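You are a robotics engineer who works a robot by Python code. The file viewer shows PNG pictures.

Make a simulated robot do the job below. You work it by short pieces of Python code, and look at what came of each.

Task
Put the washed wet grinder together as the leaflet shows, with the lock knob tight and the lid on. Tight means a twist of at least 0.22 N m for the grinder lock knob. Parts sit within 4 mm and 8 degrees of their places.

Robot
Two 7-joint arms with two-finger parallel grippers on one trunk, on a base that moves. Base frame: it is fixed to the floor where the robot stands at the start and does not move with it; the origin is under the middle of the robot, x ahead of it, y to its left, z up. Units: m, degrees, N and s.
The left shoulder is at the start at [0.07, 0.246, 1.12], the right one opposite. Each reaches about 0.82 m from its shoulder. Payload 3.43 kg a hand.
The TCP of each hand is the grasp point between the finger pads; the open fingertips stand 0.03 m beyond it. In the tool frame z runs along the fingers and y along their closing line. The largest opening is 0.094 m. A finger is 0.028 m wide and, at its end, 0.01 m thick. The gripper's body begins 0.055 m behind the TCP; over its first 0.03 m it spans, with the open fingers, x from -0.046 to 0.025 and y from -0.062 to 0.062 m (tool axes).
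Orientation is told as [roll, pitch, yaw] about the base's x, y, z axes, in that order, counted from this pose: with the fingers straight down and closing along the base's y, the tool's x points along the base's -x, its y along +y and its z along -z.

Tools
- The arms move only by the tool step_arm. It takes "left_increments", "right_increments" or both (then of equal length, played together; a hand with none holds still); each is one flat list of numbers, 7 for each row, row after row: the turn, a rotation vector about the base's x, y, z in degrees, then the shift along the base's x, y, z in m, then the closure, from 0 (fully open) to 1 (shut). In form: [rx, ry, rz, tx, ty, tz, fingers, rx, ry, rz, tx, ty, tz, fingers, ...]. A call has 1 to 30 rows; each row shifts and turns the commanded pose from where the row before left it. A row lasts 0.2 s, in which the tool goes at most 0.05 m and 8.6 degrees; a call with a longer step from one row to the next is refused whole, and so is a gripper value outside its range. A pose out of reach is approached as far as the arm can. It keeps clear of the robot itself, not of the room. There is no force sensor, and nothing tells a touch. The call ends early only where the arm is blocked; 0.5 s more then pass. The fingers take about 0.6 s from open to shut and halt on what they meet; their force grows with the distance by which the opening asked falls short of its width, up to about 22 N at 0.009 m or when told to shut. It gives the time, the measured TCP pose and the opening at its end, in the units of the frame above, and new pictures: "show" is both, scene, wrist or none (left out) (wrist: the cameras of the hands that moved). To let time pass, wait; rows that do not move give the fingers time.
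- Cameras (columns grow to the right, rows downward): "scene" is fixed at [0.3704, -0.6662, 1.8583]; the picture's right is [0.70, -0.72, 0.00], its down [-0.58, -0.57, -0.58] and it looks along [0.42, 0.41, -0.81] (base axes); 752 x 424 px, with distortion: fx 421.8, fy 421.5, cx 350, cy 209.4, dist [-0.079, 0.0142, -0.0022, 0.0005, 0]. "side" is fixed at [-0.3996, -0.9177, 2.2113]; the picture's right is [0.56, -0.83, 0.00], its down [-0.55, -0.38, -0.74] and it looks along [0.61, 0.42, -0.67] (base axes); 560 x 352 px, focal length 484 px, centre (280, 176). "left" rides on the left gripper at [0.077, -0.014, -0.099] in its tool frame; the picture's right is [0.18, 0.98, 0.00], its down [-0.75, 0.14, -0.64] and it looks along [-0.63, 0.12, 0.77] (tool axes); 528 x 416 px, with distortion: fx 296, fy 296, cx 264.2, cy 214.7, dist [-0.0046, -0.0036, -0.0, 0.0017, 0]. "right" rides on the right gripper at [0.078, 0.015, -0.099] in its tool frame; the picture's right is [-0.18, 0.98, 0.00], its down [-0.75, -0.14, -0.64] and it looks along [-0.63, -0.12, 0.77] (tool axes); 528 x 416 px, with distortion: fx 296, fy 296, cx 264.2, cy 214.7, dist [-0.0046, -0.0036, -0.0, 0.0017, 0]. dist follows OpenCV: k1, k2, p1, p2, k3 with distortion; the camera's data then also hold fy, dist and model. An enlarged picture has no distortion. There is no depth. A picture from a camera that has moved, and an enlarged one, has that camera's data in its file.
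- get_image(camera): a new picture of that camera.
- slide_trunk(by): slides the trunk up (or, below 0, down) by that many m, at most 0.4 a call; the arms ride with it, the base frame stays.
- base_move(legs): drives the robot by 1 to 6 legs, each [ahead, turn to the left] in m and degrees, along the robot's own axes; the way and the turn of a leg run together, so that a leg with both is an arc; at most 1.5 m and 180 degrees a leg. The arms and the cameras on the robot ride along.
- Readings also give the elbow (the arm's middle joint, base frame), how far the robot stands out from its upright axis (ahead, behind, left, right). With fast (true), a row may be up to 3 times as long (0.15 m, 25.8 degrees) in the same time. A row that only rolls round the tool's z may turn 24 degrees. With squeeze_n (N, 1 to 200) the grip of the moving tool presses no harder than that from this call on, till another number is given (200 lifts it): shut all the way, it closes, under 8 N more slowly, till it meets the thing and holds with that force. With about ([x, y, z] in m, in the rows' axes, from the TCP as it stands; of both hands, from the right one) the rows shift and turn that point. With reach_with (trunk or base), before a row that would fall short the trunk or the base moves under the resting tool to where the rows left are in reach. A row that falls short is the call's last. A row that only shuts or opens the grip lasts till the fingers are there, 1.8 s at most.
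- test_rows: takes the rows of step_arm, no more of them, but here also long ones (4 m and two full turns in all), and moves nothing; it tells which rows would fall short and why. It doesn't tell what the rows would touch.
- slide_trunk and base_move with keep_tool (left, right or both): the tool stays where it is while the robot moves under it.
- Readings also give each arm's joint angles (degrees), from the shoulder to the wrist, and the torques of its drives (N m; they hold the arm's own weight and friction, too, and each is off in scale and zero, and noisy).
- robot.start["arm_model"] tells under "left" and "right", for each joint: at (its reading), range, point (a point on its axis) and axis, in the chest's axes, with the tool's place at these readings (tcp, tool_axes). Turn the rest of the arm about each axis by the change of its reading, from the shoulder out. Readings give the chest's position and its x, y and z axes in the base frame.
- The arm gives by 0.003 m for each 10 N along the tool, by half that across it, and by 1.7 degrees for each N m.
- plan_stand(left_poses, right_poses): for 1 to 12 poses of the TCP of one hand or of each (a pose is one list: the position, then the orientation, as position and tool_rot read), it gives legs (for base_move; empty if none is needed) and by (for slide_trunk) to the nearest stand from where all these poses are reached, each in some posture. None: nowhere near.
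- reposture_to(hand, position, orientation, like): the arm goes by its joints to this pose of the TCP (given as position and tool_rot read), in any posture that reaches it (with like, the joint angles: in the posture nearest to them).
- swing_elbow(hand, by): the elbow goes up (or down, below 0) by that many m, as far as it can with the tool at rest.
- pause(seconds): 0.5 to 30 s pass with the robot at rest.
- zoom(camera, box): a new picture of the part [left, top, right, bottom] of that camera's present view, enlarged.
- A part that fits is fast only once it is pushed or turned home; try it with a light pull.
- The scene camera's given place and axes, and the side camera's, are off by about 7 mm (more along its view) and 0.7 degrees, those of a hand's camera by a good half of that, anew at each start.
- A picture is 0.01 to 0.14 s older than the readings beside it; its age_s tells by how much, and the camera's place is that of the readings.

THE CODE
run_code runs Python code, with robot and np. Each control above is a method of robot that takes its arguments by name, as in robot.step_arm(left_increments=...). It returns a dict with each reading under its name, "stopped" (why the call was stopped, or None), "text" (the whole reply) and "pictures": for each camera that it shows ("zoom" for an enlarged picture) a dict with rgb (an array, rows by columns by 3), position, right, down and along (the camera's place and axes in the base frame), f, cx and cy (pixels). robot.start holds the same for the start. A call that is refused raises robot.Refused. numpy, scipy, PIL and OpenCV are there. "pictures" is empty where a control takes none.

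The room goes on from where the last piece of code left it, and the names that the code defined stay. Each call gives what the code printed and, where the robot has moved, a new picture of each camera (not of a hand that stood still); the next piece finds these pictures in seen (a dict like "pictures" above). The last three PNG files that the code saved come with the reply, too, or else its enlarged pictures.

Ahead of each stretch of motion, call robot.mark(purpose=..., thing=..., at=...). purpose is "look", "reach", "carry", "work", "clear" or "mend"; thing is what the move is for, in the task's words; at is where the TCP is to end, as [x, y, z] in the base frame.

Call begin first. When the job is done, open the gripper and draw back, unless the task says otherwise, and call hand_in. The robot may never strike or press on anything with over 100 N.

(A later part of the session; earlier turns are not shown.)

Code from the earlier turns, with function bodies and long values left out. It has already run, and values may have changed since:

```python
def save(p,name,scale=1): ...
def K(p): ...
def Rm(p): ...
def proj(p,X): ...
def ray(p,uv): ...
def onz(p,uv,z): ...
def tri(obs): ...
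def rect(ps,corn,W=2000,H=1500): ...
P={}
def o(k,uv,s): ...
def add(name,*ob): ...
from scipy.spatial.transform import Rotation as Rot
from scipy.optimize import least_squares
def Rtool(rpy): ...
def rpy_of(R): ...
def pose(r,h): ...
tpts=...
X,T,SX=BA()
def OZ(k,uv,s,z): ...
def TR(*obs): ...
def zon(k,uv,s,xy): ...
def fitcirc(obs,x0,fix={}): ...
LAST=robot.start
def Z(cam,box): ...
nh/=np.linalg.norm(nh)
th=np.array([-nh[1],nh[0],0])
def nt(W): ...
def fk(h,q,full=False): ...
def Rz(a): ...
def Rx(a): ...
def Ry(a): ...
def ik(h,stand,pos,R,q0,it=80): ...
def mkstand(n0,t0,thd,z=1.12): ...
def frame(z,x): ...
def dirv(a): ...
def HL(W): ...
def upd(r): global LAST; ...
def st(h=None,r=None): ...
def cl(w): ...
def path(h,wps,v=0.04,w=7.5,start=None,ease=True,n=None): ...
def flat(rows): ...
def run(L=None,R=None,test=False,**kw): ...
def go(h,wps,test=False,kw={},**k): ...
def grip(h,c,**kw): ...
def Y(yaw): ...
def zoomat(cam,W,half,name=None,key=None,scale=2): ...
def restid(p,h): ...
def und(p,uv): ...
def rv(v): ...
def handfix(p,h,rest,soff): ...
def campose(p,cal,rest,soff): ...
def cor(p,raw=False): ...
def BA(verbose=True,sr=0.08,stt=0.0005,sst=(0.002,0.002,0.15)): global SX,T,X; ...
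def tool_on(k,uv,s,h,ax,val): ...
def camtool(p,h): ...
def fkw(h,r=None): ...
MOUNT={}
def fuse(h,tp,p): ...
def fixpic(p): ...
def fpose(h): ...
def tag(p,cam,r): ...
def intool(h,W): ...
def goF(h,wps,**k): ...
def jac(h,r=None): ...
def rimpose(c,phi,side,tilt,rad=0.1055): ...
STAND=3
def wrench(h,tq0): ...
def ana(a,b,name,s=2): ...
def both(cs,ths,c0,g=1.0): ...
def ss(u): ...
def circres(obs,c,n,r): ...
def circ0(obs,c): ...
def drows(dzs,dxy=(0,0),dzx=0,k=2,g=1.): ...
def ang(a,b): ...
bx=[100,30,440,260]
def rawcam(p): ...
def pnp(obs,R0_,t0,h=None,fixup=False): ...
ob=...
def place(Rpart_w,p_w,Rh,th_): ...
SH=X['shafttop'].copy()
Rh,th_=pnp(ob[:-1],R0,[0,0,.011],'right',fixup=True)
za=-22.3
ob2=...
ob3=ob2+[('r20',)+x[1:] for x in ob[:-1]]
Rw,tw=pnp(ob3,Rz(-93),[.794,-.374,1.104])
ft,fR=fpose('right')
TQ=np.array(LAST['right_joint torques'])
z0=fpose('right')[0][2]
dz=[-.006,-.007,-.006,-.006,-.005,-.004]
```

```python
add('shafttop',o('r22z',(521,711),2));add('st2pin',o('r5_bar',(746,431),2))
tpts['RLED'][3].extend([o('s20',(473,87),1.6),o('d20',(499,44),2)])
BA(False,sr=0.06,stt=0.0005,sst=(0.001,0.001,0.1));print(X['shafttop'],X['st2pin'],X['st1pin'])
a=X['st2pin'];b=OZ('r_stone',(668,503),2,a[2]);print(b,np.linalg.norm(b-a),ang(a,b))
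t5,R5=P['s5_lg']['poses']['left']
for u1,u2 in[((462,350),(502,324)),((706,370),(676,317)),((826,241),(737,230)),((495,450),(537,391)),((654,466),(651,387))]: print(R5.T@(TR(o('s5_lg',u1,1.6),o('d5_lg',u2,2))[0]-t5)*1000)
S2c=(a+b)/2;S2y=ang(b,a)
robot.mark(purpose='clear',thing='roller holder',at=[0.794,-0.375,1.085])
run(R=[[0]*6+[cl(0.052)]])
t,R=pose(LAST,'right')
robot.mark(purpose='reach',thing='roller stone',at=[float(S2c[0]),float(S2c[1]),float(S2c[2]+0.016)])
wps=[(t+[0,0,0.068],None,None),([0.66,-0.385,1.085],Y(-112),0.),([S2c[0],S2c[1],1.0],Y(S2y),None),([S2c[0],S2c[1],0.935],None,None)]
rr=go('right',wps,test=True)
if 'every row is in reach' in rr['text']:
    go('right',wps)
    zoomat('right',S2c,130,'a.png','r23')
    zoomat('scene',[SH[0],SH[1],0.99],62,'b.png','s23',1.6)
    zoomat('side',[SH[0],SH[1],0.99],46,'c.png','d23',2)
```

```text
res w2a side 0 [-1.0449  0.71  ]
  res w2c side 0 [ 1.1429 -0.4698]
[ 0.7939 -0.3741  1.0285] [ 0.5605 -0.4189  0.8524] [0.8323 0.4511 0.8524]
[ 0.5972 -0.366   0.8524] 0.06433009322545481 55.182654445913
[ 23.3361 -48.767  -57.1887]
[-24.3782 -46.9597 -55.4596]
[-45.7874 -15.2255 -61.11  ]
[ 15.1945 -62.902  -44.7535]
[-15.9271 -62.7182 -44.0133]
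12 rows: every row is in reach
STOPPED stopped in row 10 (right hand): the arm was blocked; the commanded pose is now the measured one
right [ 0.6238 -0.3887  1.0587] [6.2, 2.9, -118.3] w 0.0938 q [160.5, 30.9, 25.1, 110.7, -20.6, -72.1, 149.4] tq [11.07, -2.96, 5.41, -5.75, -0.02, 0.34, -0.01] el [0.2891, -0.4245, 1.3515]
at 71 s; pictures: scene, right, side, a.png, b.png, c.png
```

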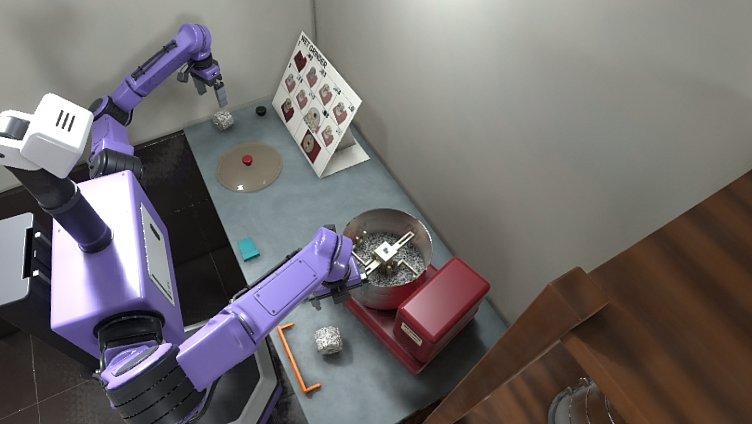

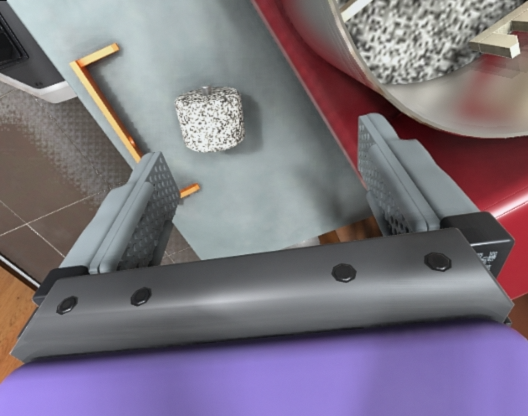

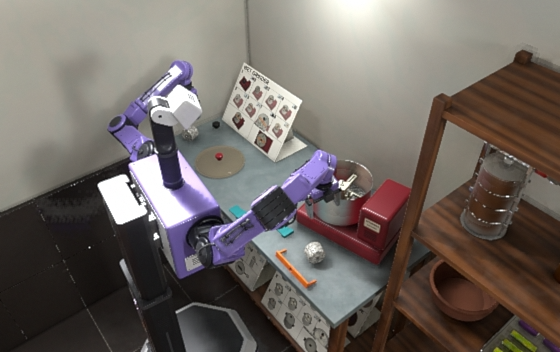

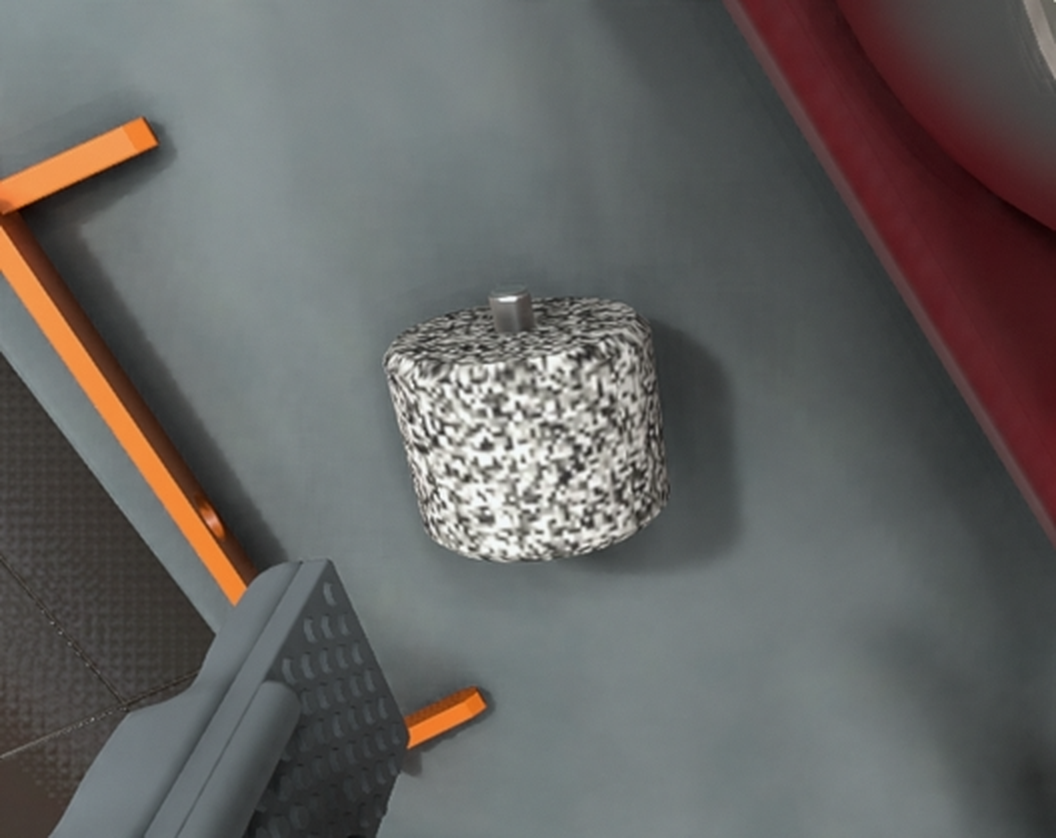

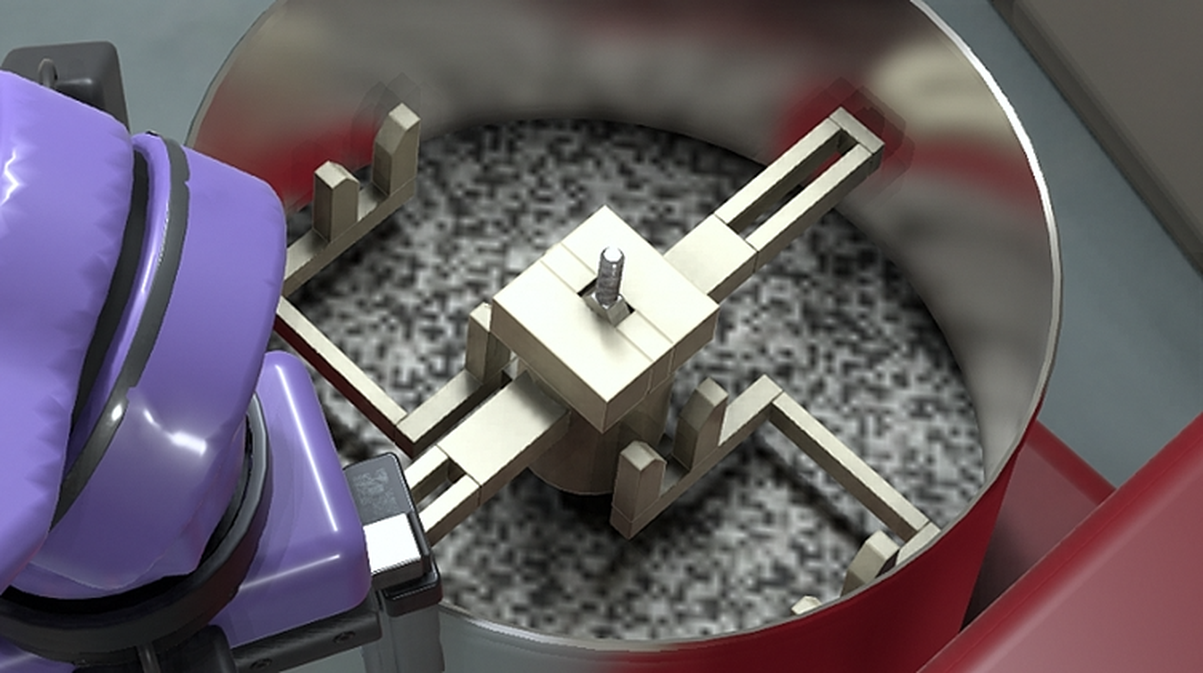

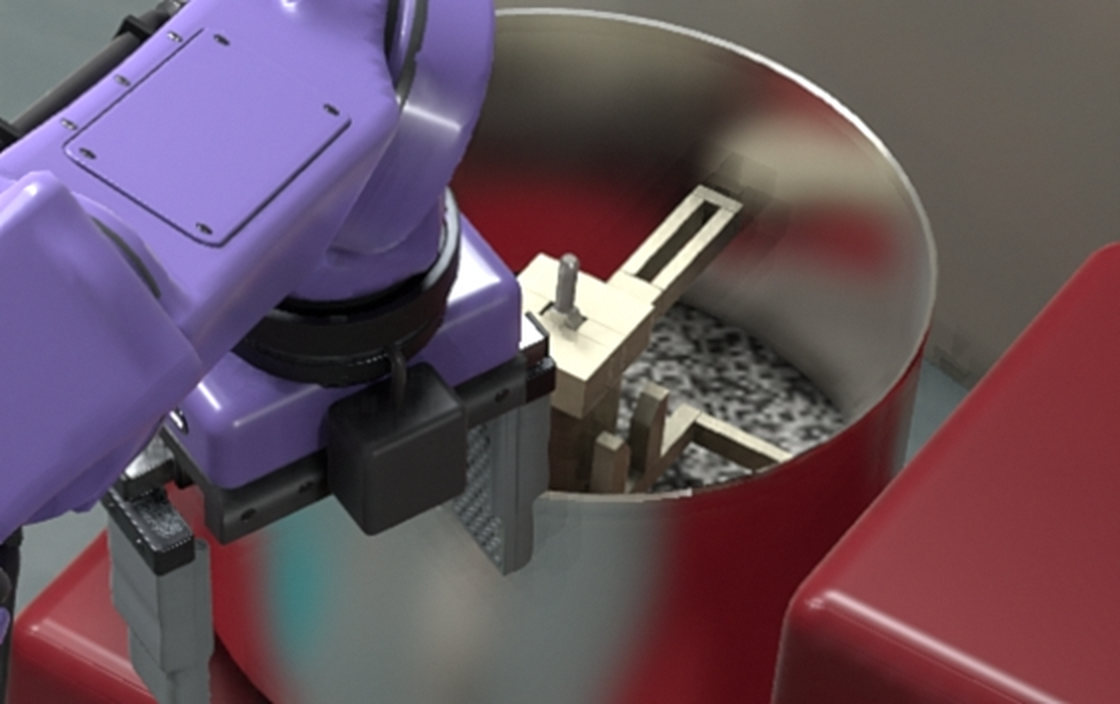

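```python
print(LAST['text'])
print(proj(cor(P['s23']),X['shafttop'])*1.6+.8,proj(cor(P['d23']),X['shafttop'])*2+1)
ob4=[('s23',(493,299),1.6,(-20,-20,0)),('s23',(605,205),1.6,(-20,20,0)),('s23',(719,305),1.6,(20,20,0)),('s23',(607,403),1.6,(20,-20,0)),('s23',(840,106),1.6,(-7.85,98.9,za)),('s23',(883,144),1.6,(7.85,98.9,za)),('s23',(481,485),1.6,(7.85,-50,za)),('s23',(766,375),1.6,(25,41.1,-54.3)),
('d23',(701,185),2,(-7.85,98.9,za)),('d23',(743,205),2,(7.85,98.9,za)),('d23',(585,383),2,(20,-20,0)),('d23',(541,253),2,(-20,20,0))]
Rw,tw=pnp(ob4,Rz(-93),[.794,-.374,1.004])
def boxpts(lo,hi,d=0.005):
    ax=[np.linspace(a,b,max(2,int(np.ceil((b-a)/d))+1)) for a,b in zip(lo,hi)];g=np.stack(np.meshgrid(*ax,indexing='ij'),-1).reshape(-1,3)
    return g[np.any(np.isclose(g,lo)|np.isclose(g,hi),axis=1)]
def handpts(h,w):
    L=[]
    for s in(1,-1):
        for lo,hi in[((-.014,0,.003),(.014,.010,.03)),((-.014,0,-.044),(.014,.015,.003)),((-.016,0,-.056),(.016,.016,-.044))]:
            b=boxpts(lo,hi);b[:,1]=s*(b[:,1]+w/2);L.append(b)
    L+=[boxpts((-.025,-.051,-.105),(.025,.051,-.055)),boxpts((-.047,-.017,-.105),(-.025,.017,-.06)),boxpts((-.036,-.036,-.23),(.036,.036,-.105),.012)]
    m,Rc=MOUNT[h];L.append(boxpts((-.016,-.016,-.024),(.016,.016,.008),.008)@Rc+m)
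    return np.vstack(L)
def sdbox(Pw,c,yaw,half):
    q=np.abs((Pw-np.array(c))@Rz(yaw))-np.array(half);return np.linalg.norm(np.maximum(q,0),axis=1)+np.minimum(q.max(1),0)
def world_sd(Pw):
    c=np.array([SH[0],SH[1]]);r=np.linalg.norm(Pw[:,:2]-c,axis=1);q=np.c_[np.abs(r-.1067)-.0015,np.abs(Pw[:,2]-.966)-.068]
    d={'drum':np.linalg.norm(np.maximum(q,0),axis=1)+np.minimum(q.max(1),0)}
    b=lambda u,v,z:np.r_[c,0]+Rz(-3)@[u,v,z]
    d['housing']=sdbox(Pw,b(0,-.182,.965),-3,(.105,.055,.083));d['base']=sdbox(Pw,b(0,-.052,.853),-3,(.118,.187,.036))
    d['shaft']=sdbox(Pw,[c[0],c[1],.97],0,(.003,.003,.058));d['block']=sdbox(Pw,[c[0],c[1],.995],-3,(.02,.02,.009))
    d['table']=sdbox(Pw,nh*.85+th*.16+[0,0,.80],-17.4,(.303,.597,.0176));d['wall']=0.765-Pw@th;d['back']=1.15-Pw@nh
    n_=Pw@nh;t_=Pw@th;a=np.array([.1507,.2569])/.2978;s_=(n_-.886)*a[0]+(Pw[:,2]-.824)*a[1];e_=(n_-.886)*a[1]-(Pw[:,2]-.824)*a[0]
    q=np.c_[np.abs(s_-.149)-.149,np.abs(e_-.003)-.003,np.abs(t_-.514)-.211];d['leaflet']=np.linalg.norm(np.maximum(q,0),axis=1)+np.minimum(q.max(1),0)
    d['post']=sdbox(Pw,[.6,-.70,.9],-17.4,(.03,.03,.9))
    return d
def check(h,rows,held=None,start=None,w0=None,lim=0.03):
    t,R=start or pose(LAST,h);best={};wprev=LAST[h+'_width'];wmin=w0 or 0
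    for i,r in enumerate(rows):
        w=max((1-r[6])*.094,wmin)
        for a in(1/3,2/3,1):
            tt=t+a*np.array(r[3:6]);RR=rv(np.radians(r[:3])*a)@R
            for nm,pp in(('',handpts(h,wprev+a*(w-wprev))),('held-',held)):
                if pp is None: continue
                for k,v in world_sd(pp@RR.T+tt).items():
                    if v.min()<best.get(nm+k,(lim,))[0]: best[nm+k]=(v.min(),i)
        t,R,wprev=tt,RR,w
    print(h,'clearance mm:',{k:(round(float(v[0])*1000,1),v[1]) for k,v in best.items()})
    return best
b=OZ('r23',(509,293),2,a[2]);print(b,ang(b,a),np.linalg.norm(b-a))
S2c=(a+b)/2;S2y=ang(b,a)
t,R=pose(LAST,'right')
wps=[([0.592,-0.392,1.05],Y(S2y),0.),([S2c[0],S2c[1],1.0],None,None),([S2c[0],S2c[1],0.925],None,None)]
rows=path('right',wps);check('right',rows)
```

```text
clock: 71.5
left_position: [0.8312, 0.4104, 1.02]
left_tool_rot: [-0.3, 0.1, 7.1]
left_width: 0.0919
left_joint angles: [135.2, 106.1, 69.2, 97.9, -35.2, -151.8, 86.7]
left_joint torques: [4.27, -11.87, 8.25, 1.1, 0.15, -0.06, 0.1]
left_elbow: [0.5316, 0.4731, 1.0774]
right_position: [0.6238, -0.3887, 1.0587]
right_tool_rot: [6.2, 2.9, -118.3]
right_width: 0.0938
right_joint angles: [160.5, 30.9, 25.1, 110.7, -20.6, -72.1, 149.4]
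right_joint torques: [11.07, -2.96, 5.41, -5.75, -0.02, 0.34, -0.01]
right_elbow: [0.2891, -0.4245, 1.3515]
right joints allow a turn about the tool's z of: [70.0, -360.0]
trunk travel left (down, up): [-0.702, 0.138]
robot x, y, heading: [0.2807, 0.0035, -23.9]
stands out: [0.537, 0.272, 0.66, 0.463]
chest position: [0.276, -0.0031, 1.1212]
chest axes: [[0.9135, -0.4067, 0.0009], [0.4067, 0.9135, 0.0023], [-0.0017, -0.0017, 1.0]]
stopped in row 10 (right hand): the arm was blocked; the commanded pose is now the measured one
[[612.8977 254.576 ]] [[569.8021 258.667 ]]
pnp res mm 0.59 rot [ 1.04 -0.03  0.3 ] t [ 795.2 -373.4 1003.2]
[ 0.5963 -0.367   0.8524] -124.66140771385639 0.06308028293449902
right clearance mm: {'drum': (11.3, 0)}
at 71 s; pictures: none, as the robot has not moved
```

```python
robot.mark(purpose='mend',thing='roller stone',at=[float(S2c[0]),float(S2c[1]),0.925])
run(R=rows);st('right')
zoomat('right',S2c,130,'a.png','r24')
HW=[Rz(-93),np.array([0.7941,-0.3741,1.0039])]
_wsd=world_sd
PARTS=set()
def world_sd(Pw):
    d=_wsd(Pw);Q=(Pw-HW[1])@HW[0];Q2=Q*[-1,-1,1]
    two=lambda c,hf:np.minimum(sdbox(Q,c,0,hf),sdbox(Q2,c,0,hf))
    d['frame']=two((.0565,.0386,-.0575),(.0316,.0025,.0032))
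    d['posts']=np.minimum(two((.028,0,-.043),(.0032,.016,.018)),two((.085,0,-.043),(.0032,.016,.018)))
    d['arms']=two((0,.06,-.028),(.008,.04,.006))
    if 'stones' in PARTS: d['stones']=two((.0565,0,-.047),(.0225,.026,.033))
    if 'wipers' in PARTS: d['wipers']=two((0,.072,-.014),(.007,.024,.009))
    if 'bar' in PARTS: d['bar']=sdbox(Q,(0,0,.004),0,(.089,.012,.004))
    return d
def stonegrasp(e,pitch,shift):
    # stone frame: x along the axis (toward the hand camera), z up; returns tool pose in it
    R=Ry(pitch)@np.diag([1.,-1,-1]);return np.array([shift,0,0])+R@np.array([0,0,e-.03]),R
def stoneplace(sgn,gam,dz=0):
    Rs=HW[0]@Rz(180 if sgn>0 else 0);c=HW[1]+HW[0]@[sgn*.0565,0,-.047+dz];return c,Rs@Rx(-gam)
for gam,e,pit,sh in [(12,.014,0,.002),(12,.013,5,.002),(14,.014,5,.002),(15,.015,6,.002),(12,.013,0,.006)]:
    c,Rs=stoneplace(1,gam);tg,Rg=stonegrasp(e,pit,sh);t,R=c+Rs@tg,Rs@Rg
    print(gam,e,pit,sh,t,R[:,2],[{k:round(float(v.min())*1000,1) for k,v in world_sd(handpts('right',w)@R.T+t).items() if v.min()<.012} for w in(.067,.076)])
```

```text
right [ 0.5829 -0.3922  0.9245] [-1.0, -0.5, -124.5] w 0.0938 q [149.4, 29.1, 17.2, 119.0, -33.2, -56.0, 154.2] tq [11.86, -2.76, 4.18, -4.65, 0.07, 0.1, -0.07] el [0.3306, -0.4406, 1.3326]
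12 0.014 0 0.002 [ 0.7879 -0.4284  0.9726] [ 0.2076 -0.0109 -0.9781] [{'drum': -1.4, 'frame': 0.7}, {'drum': -1.4, 'frame': 1.5}]
12 0.013 5 0.002 [ 0.7878 -0.4269  0.9735] [ 0.2023 -0.0979 -0.9744] [{'drum': 5.0, 'frame': 0.6}, {'drum': 5.0, 'frame': 1.3}]
14 0.014 5 0.002 [ 0.7875 -0.4269  0.9724] [ 0.2361 -0.0996 -0.9666] [{'drum': 4.0, 'frame': 0.7}, {'drum': 4.0, 'frame': 1.8}]
15 0.015 6 0.002 [ 0.7875 -0.4268  0.9713] [ 0.2516 -0.1179 -0.9606] [{'drum': 4.1, 'frame': 0.1}, {'drum': 4.1, 'frame': 1.3}]
12 0.013 0 0.006 [ 0.7879 -0.4243  0.9735] [ 0.2076 -0.0109 -0.9781] [{'drum': 2.2, 'frame': 1.7}, {'drum': 2.2, 'frame': 2.5}]
at 73 s; pictures: scene, right, side, a.png
```

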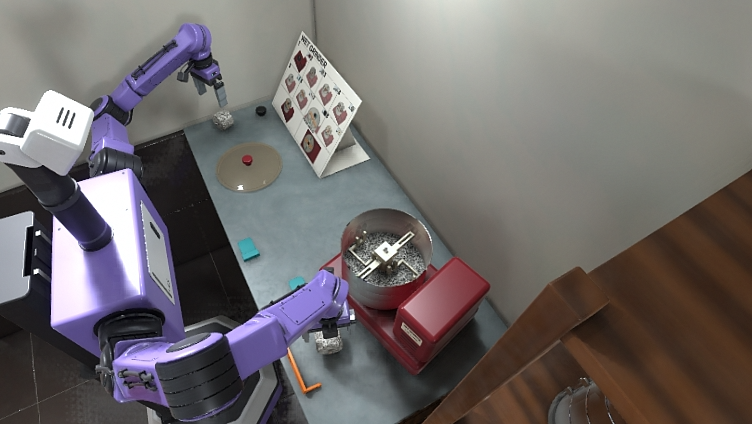

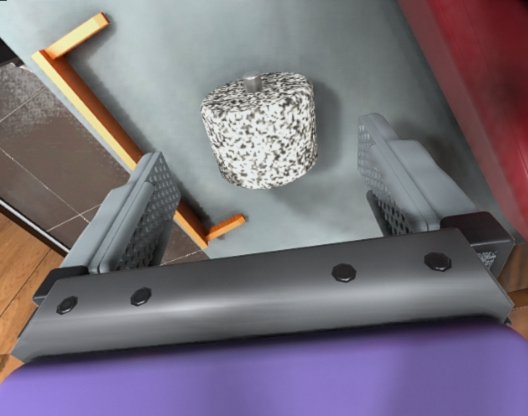

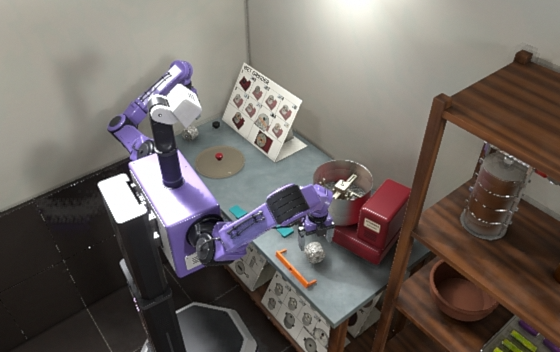

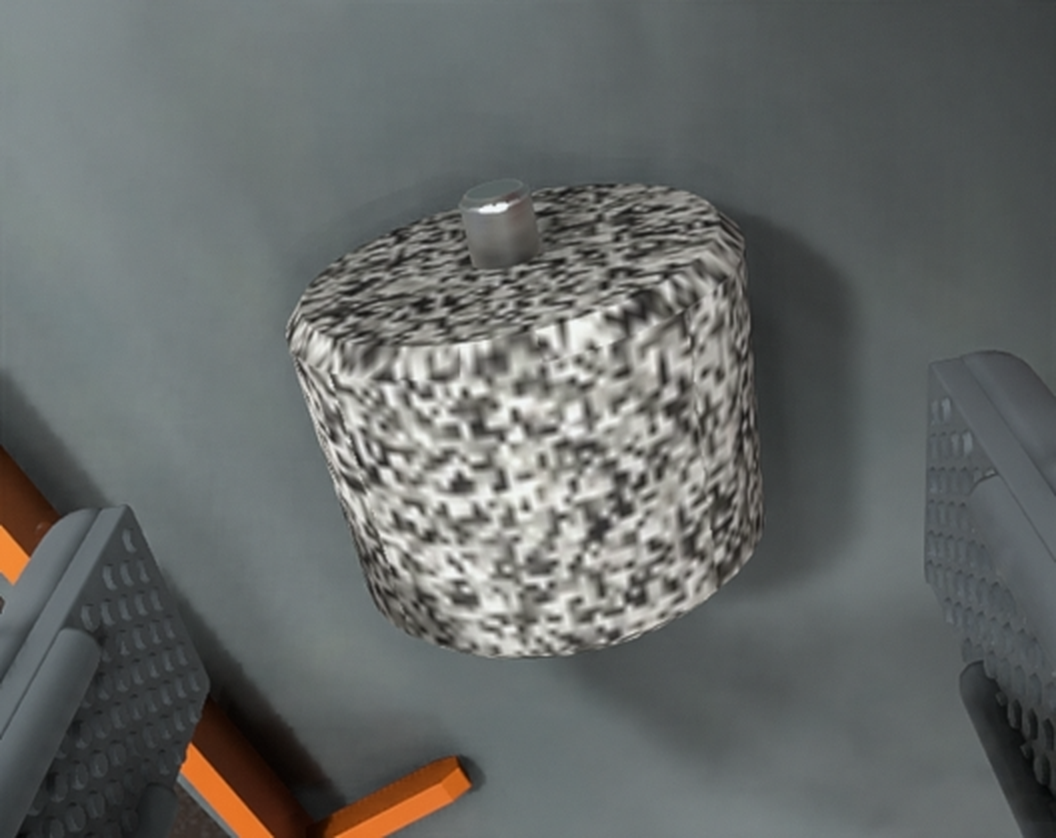

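```python
def fitstone(sil,pins,c0_,yaw0,h=None,R0_=None,fix_r=None):
    def cam(k): p=P[k];return rawcam(p) if p['cam'] in MOUNT and (h or p['stand']==STAND) else cor(p)
    def f(x,rep=False):
        ax=Rz(x[3])@Ry(x[4])@np.array([1.,0,0]);c=x[:3];r=[]
        for k,uvs,s in sil:
            q=cam(k);cc,aa=(c,ax) if not h else (P[k]['poses'][h][0]+P[k]['poses'][h][1]@c,P[k]['poses'][h][1]@ax)
            for v in ray(q,(np.array(uvs,float)+.5)/s-.5):
                n=np.cross(v,aa);r.append(abs((q['position']-cc)@n)/np.linalg.norm(n)-x[5])
        for k,uv,s,sg in pins:
            q=cam(k);W=c+sg*x[6]*ax
            if h: W=P[k]['poses'][h][0]+P[k]['poses'][h][1]@W
            r+=list((proj(q,W)[0]-o(k,uv,s)[1])/q['f']*np.linalg.norm(W-q['position']))
        if not h: r.append(x[4]*0.002)
        if fix_r: r+=[(x[5]-fix_r[0])*10,(x[6]-fix_r[1])*10]
        return np.array(r)*1000
    s=least_squares(f,np.r_[c0_,yaw0,0,.0335,.032],x_scale=[.001]*3+[1,1,.001,.001]);print('stone',s.x,s.fun.round(1));return s.x
x=fitstone([('r24',[(295,365),(368,590),(747,280),(764,520)],2),('r23',[(388,385),(424,520),(657,345),(669,490)],2),('r5_bar',[(572,365),(620,452),(775,215),(832,318)],2),('s_bar',[(563,165),(577,265),(763,125),(780,228)],1.6)],
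 [('r24',(495,194),2,1),('r23',(509,293),2,1),('r_stone',(670,503),2,1),('s_bar',(685,296),1.6,-1),('d_bar',(691,171),2,-1),('r5_bar',(746,431),2,-1)],S2c,55)
print(fpose('right')[0])
```

```text
stone [ 0.5792 -0.3928  0.8515 54.9377 -0.0431  0.033   0.0316] [-0.6 -0.8  0.4  0.6  1.   0.2  0.4 -0.6  0.3 -0.3 -0.3 -0.3 -0.1 -0.3
  0.3  0.1 -0.5  0.2  0.8 -1.1 -1.  -0.3  0.2 -0.4  1.  -0.1 -0.3  0.3
 -0.1]
[ 0.5829 -0.3913  0.9255]
at 73 s; pictures: none, as the robot has not moved
```

```python
S2c=np.array([x[0],x[1],0.851]);Rs=Rz(x[3])
tg,Rg=stonegrasp(.0135,5,.002);t,R=S2c+Rs@tg,Rs@Rg
robot.mark(purpose='reach',thing='roller stone',at=list(map(float,t)))
wps=[(t+[0,0,.03],R,cl(.084)),(t,None,None)]
rows=path('right',wps,start=fpose('right'),v=0.02);check('right',rows)
run(R=rows);st('right');print(t,fpose('right')[0])
grip('right',1.0)
bs=[110,30,420,280]
P['r25']=Z('right',bs)
robot.mark(purpose='carry',thing='roller stone',at=[0.788,-0.427,0.9735])
run(R=drows([.005,.008,.007]));st('right')
P['r26']=Z('right',bs);ana('r25','r26','a.png');save(P['r26'],'b.png',2)
```

```text
right clearance mm: {'drum': (22.3, 0), 'table': (17.7, 4)}
right [ 0.5804 -0.3904  0.8675] [-0.1, -5.2, -125.2] w 0.0836 q [142.2, 16.0, 12.9, 117.9, -34.7, -42.6, 153.0] tq [13.0, -0.45, 2.78, -3.63, 0.0, 0.08, -0.04] el [0.3916, -0.398, 1.3258]
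[ 0.5812 -0.39    0.8674] [ 0.5805 -0.3903  0.8683]
right [ 0.5805 -0.3902  0.8674] [-0.1, -5.1, -125.2] w 0.0657 q [142.2, 16.0, 12.9, 117.9, -34.7, -42.6, 152.9] tq [12.8, -0.29, 2.86, -4.06, 0.15, 0.03, -0.05] el [0.3916, -0.398, 1.3258]
right [ 0.5808 -0.3897  0.8876] [-0.1, -5.1, -125.2] w 0.0657 q [145.4, 16.8, 13.2, 118.7, -32.1, -45.5, 152.2] tq [14.56, -0.26, 3.27, -5.32, 0.15, -0.12, -0.05] el [0.3764, -0.3964, 1.3359]
at 77 s; pictures: scene, right, side, a.png, b.png
```

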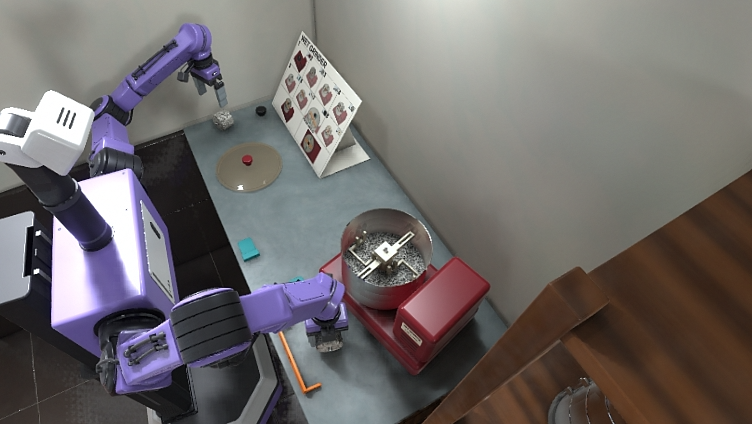

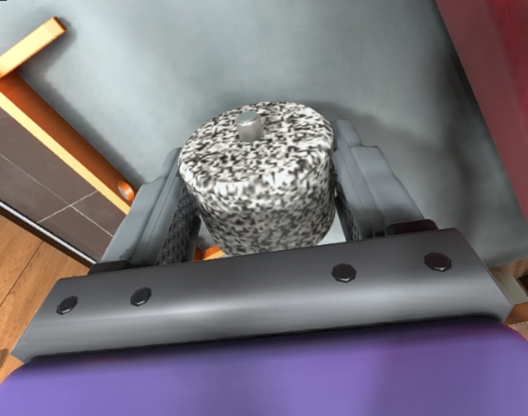

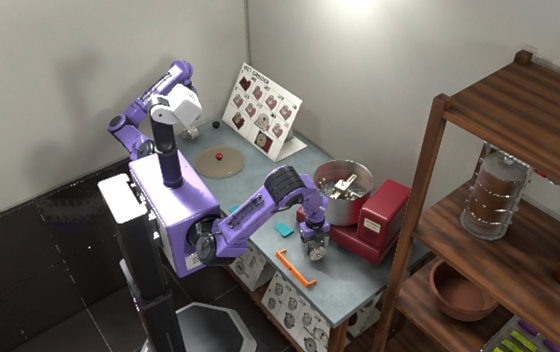

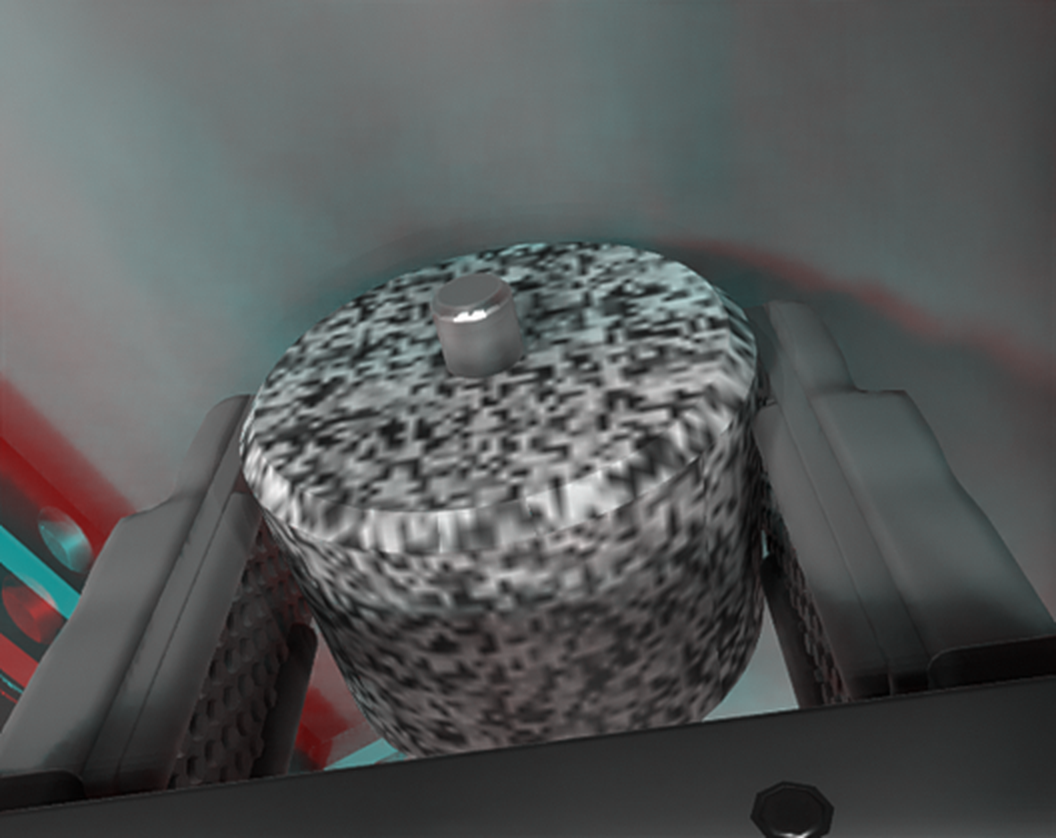

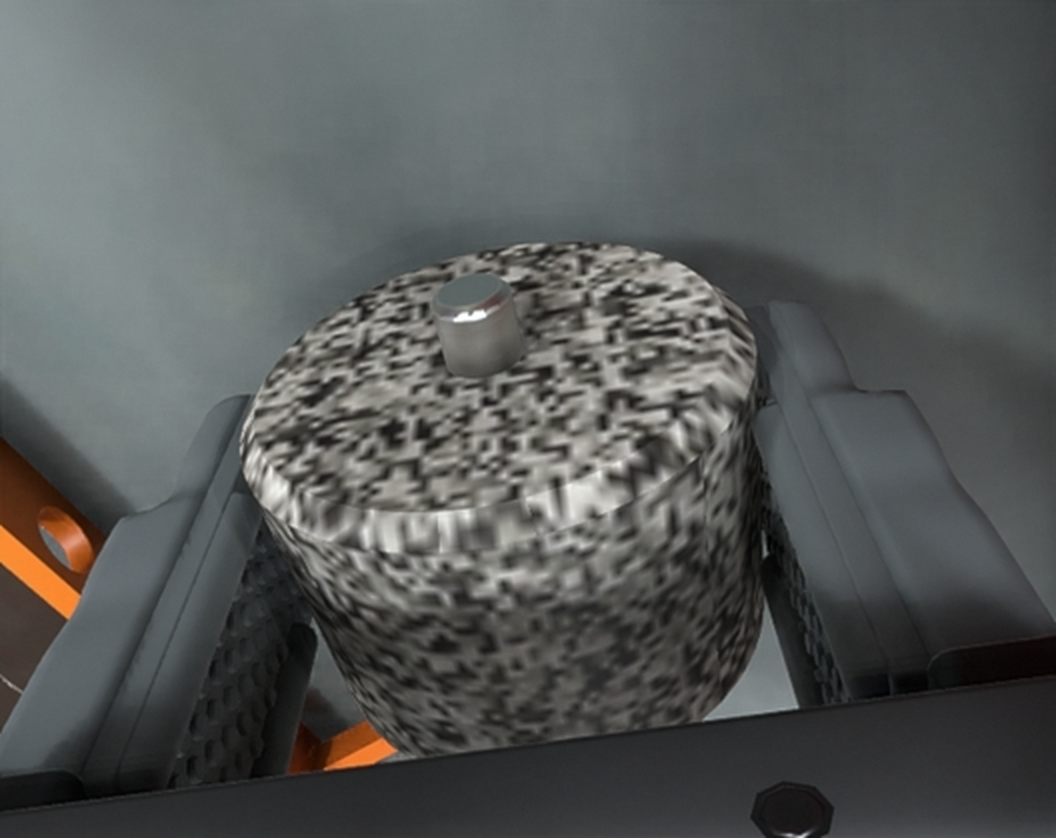

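```python
gt,gR=P['r25']['poses']['right']
cT=gR.T@(S2c-gt);aT=gR.T@Rs[:,0];cT[1]=0;aT[1]=0;aT/=np.linalg.norm(aT)
print('pin pred',(cT+aT*.0318)*1000,'obs',tool_on('r26',(473,292),2,'right',2,(cT+aT*.0318)[2]*1000))
dx=tool_on('r26',(473,292),2,'right',2,(cT+aT*.0318)[2]*1000)[0]/1000-(cT+aT*.0318)[0];cT[0]+=dx*0.7
def stone_in_tool(cT,aT):
    Rst=np.c_[aT,[0,-1,0],np.cross(aT,[0,-1,0])];return Rst,cT
def cylpts(Rst,c):
    a=np.linspace(0,6.283,24,endpoint=False);L=[np.c_[np.full(24,x),r*np.cos(a),r*np.sin(a)] for x,r in[(-.0225,.033),(0,.033),(.0225,.033),(-.032,.0047),(.032,.0047)]]
    return np.vstack(L)@Rst.T+c
Rst,cT=stone_in_tool(cT,aT);print(Rst,cT)
c,Rsw=stoneplace(1,13,0.036);pt,Rt=place(Rsw,c,Rst,cT);print(pt,rpy_of(Rt))
t,R=pose(LAST,'right')
wps=[(t+[0.005,0,0.14],None,None),([0.63,-0.40,1.112],Rot.from_rotvec(0.35*Rot.from_matrix(Rt@R.T).as_rotvec()).as_matrix()@R,None),([pt[0]-0.015,pt[1],1.112],Rt,None),([pt[0],pt[1],1.08],None,None),(pt,None,None)]
rows=path('right',wps,start=fpose('right'),v=0.033);check('right',rows,held=cylpts(Rst,cT),w0=.066);rr=run(R=rows,test=True)
```

```text
pin pred [30.2001  0.     14.6297] obs [28.8809  0.0938 14.6297]
[[ 0.9961  0.     -0.0879]
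 [ 0.     -1.     -0.    ]
 [-0.0879  0.     -0.9961]] [-0.0024  0.      0.0174]
[ 0.7875 -0.4264  1.0096] [ 13.0488  -4.9121 -94.1369]
right clearance mm: {'drum': (18.2, 16), 'held-table': (25.5, 0), 'held-drum': (16.3, 14), 'held-block': (4.7, 16), 'held-shaft': (21.6, 15), 'block': (22.7, 16), 'held-posts': (2.5, 15), 'posts': (16.4, 16), 'held-arms': (24.5, 16), 'held-frame': (23.4, 16)}
17 rows: every row is in reach
at 77 s; pictures: scene, side
```

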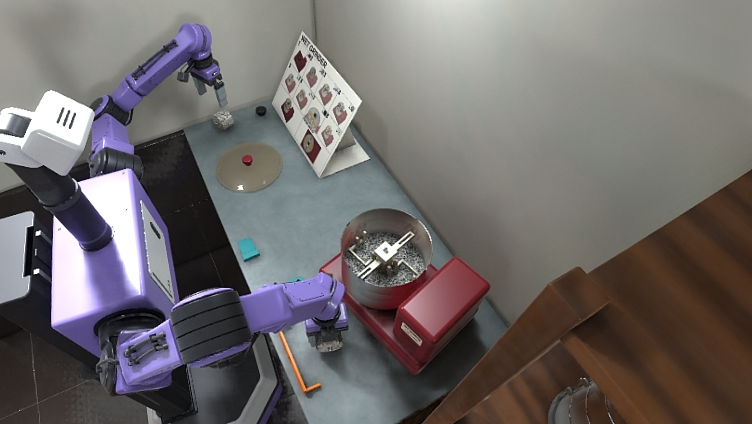

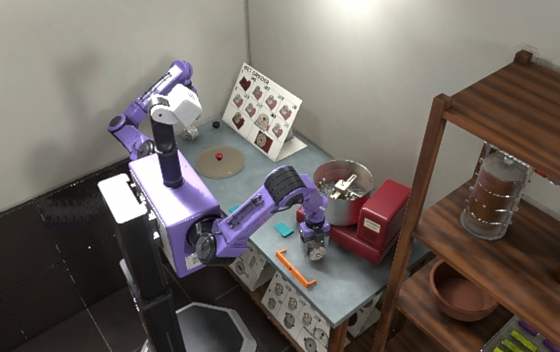

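```python
c,Rsw=stoneplace(1,13,0.061);pt,Rt=place(Rsw,c,Rst,cT)
wps=wps[:-1]+[(pt,None,None)]
rows=path('right',wps,start=fpose('right'),v=0.033);check('right',rows,held=cylpts(Rst,cT),w0=.066)
run(R=rows);st('right');print(pt,fpose('right')[0],rpy_of(fpose('right')[1]))
P['r27']=Z('right',[110,0,420,250]);save(P['r27'],'a.png',2)
zoomat('scene',c,62,'b.png','s27',1.6)
zoomat('side',c,46,'c.png','d27',2)
```

```text
right clearance mm: {'drum': (20.9, 15), 'held-table': (25.6, 0), 'held-drum': (16.3, 14), 'held-block': (10.5, 15), 'held-shaft': (21.6, 15), 'block': (23.1, 15), 'held-posts': (6.7, 15), 'posts': (24.4, 15), 'held-arms': (27.6, 15)}
right [ 0.7892 -0.4267  1.0368] [12.8, -5.1, -94.2] w 0.0656 q [133.8, 15.5, 31.9, 73.7, -22.1, -70.6, 117.9] tq [20.34, 0.68, 4.98, -7.65, 0.0, 0.23, -0.03] el [0.4237, -0.3999, 1.2966]
[ 0.7875 -0.4264  1.0346] [ 0.7888 -0.4268  1.0371] [ 12.7406  -5.0534 -94.2179]
at 81 s; pictures: scene, right, side, a.png, b.png, c.png
```

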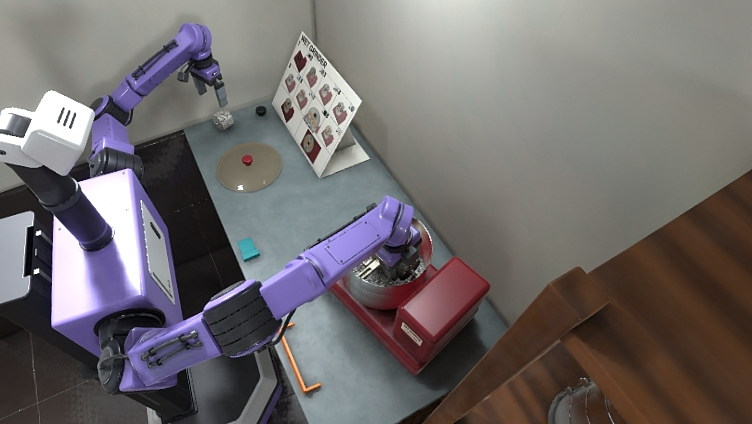

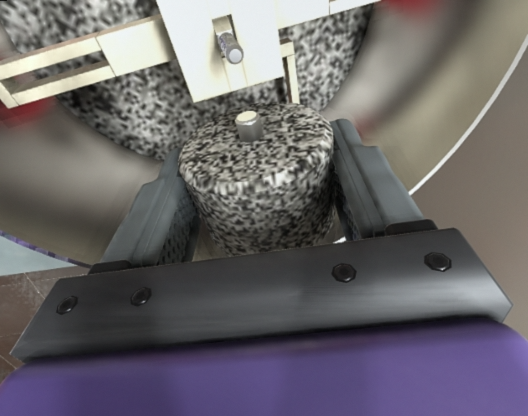

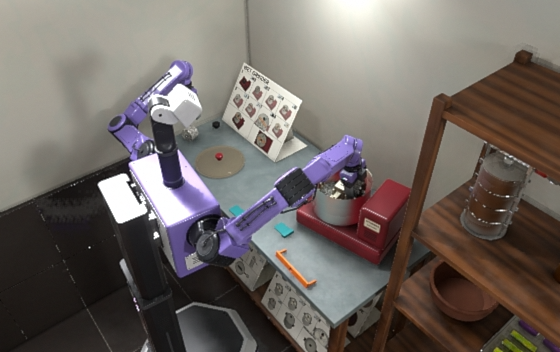

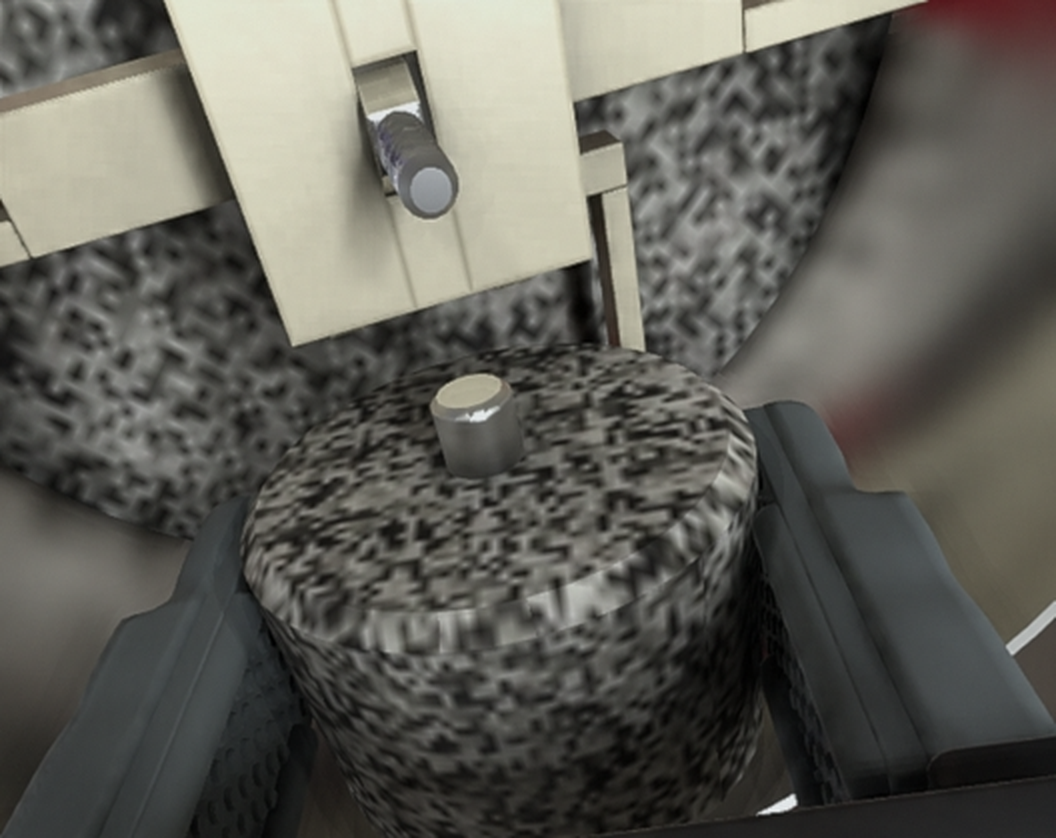

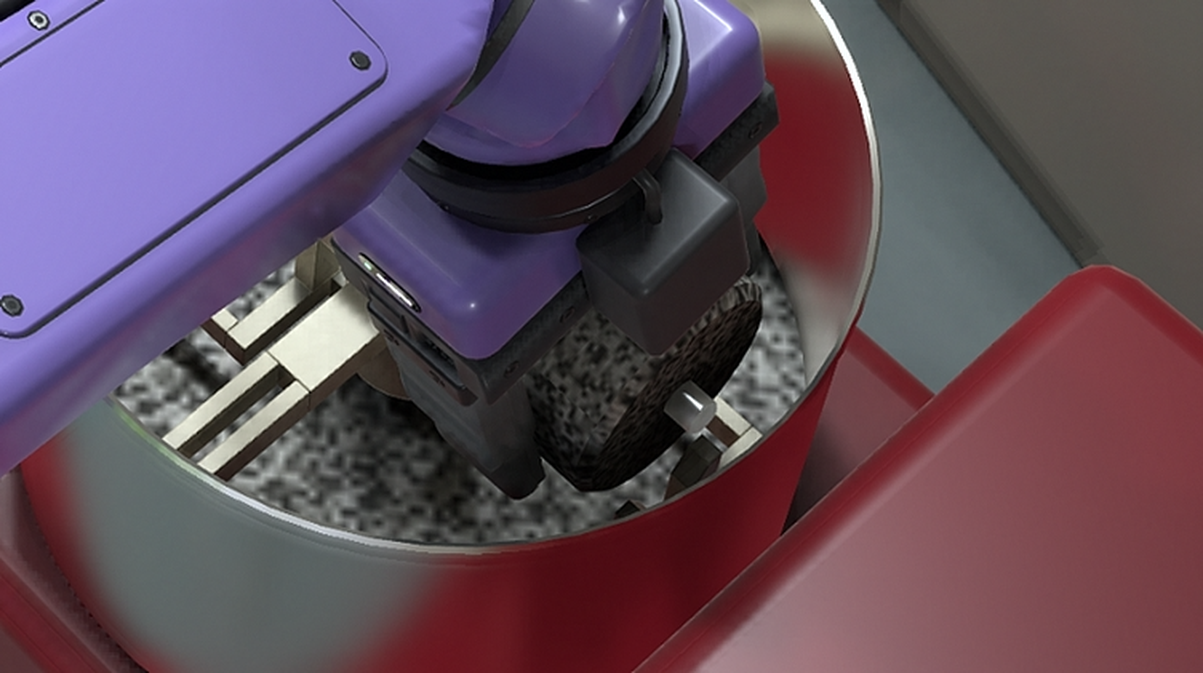

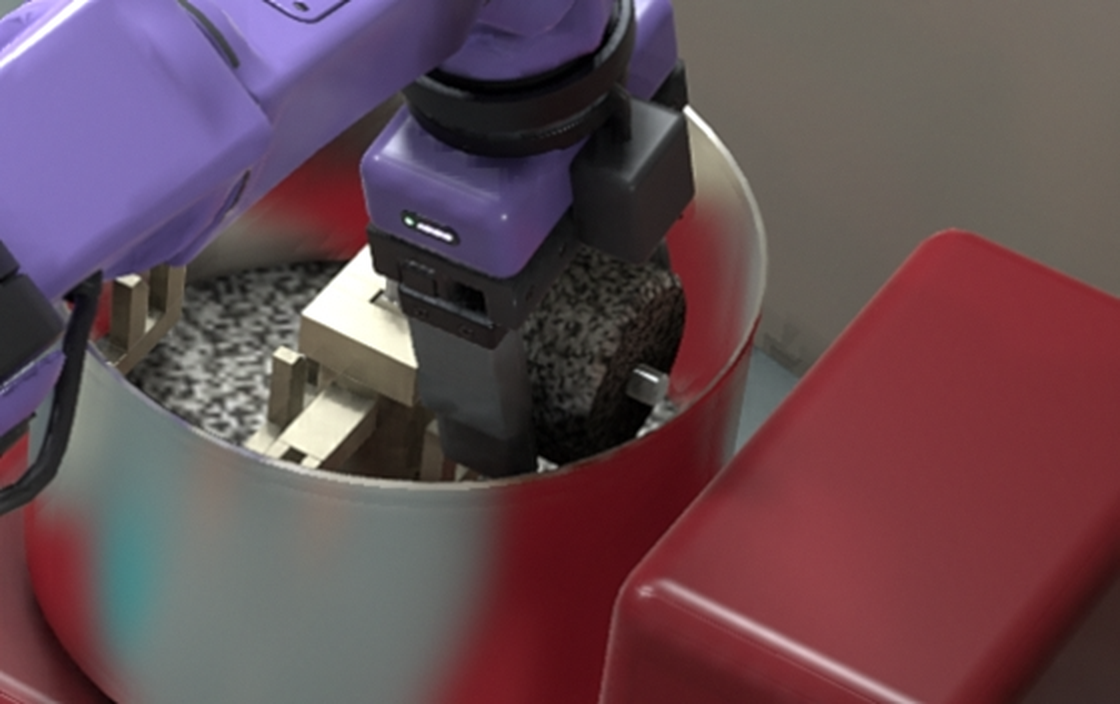

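```python
ob5=[('r27',(293,346),2,(20,-20,0)),('r27',(591,260),2,(20,20,0)),('r27',(32,259),2,(7.85,-50,za)),('r27',(745,53),2,(7.85,50,za)),('r27',(622,142),2,(25,41.1,-54.3)),('r27',(353,68),2,(-6.4,-3.25,0)),('r27',(416,50),2,(-6.4,3.25,0))]
Rw,tw=pnp(ob5,Rz(-93),[.794,-.374,1.004])
Rw2,tw2=pnp(ob5+ob4,Rz(-93),[.794,-.374,1.004])
print('shaft by hand cam',onz(rawcam(P['r27']),o('r27',(430,190),2)[1],1.0285),X['shafttop'])
ft,fR=P['r27']['poses']['right']
pin_in=ft+fR@(cT+.0318*aT);pin_out=ft+fR@(cT-.0318*aT)
print('outer pin',pin_out,TR(o('s27',(704,416),1.6),o('d27',(660,388),2)),OZ('s27',(704,416),1.6,pin_out[2]))
for Rq,tq in((Rw,tw),(Rw2,tw2)): print('in holder frame',Rq.T@(pin_in-tq)*1000,Rq.T@(pin_out-tq)*1000,' forks mid',tq+Rq@[.0565,0,-.04],'stone',ft+fR@cT)
```

```text
pnp res mm 0.63 rot [ 0.87 -0.03  0.45] t [ 795.9 -374.4 1004.9]
pnp res mm 1.64 rot [0.56 0.34 0.76] t [ 795.3 -374.1 1004. ]
shaft by hand cam [[ 0.7951 -0.3747  1.0285]] [ 0.7939 -0.3741  1.0285]
outer pin [ 0.7906 -0.4627  1.0204] (array([ 0.7901, -0.463 ,  1.0204]), [9.681237205583585e-05, 9.681237205595727e-05]) [ 0.7901 -0.4631  1.0204]
in holder frame [24.5657 -0.7455 15.7817] [88.1529 -1.361  16.9033]  forks mid [ 0.7934 -0.4303  0.964 ] stone [ 0.7923 -0.4309  1.0204]
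in holder frame [24.9297 -0.4254 16.4845] [88.5181 -1.3862 17.2345]  forks mid [ 0.7929 -0.4302  0.9635] stone [ 0.7923 -0.4309  1.0204]
at 81 s; pictures: none, as the robot has not moved
```

```python
HW=[Rz(-92.5),np.array([0.7948,-0.3742,1.004])]
TQ=np.array(LAST['right_joint torques'])
rows=drows([-.008,-.014,-.014,-.012,-.008,-.005,-.0035],(.0007,.0005));check('right',rows,start=fpose('right'),w0=.066)
run(R=rows);st('right');ft,fR=fpose('right');print(ft,ft+fR@cT,wrench('right',TQ))
P['r28']=Z('right',[110,0,420,250]);ana('r27','r28','a.png');save(P['r28'],'b.png',2)
```

```text
right clearance mm: {'drum': (6.1, 6), 'block': (16.6, 6), 'posts': (15.1, 6), 'frame': (0.0, 6), 'shaft': (19.1, 6), 'arms': (27.7, 6)}
right [ 0.7875 -0.427   0.9739] [13.3, -4.9, -94.4] w 0.0656 q [129.2, 15.2, 29.8, 76.7, -27.7, -60.7, 117.4] tq [15.79, 0.09, 4.07, -4.78, 0.16, 0.36, -0.07] el [0.4335, -0.404, 1.2793]
[ 0.7876 -0.4261  0.9741] [ 0.7913 -0.4302  0.9574] (array([-0.0331,  1.3721, -7.9098]), np.float64(-8.049013651206582))
at 83 s; pictures: scene, right, side, a.png, b.png
```

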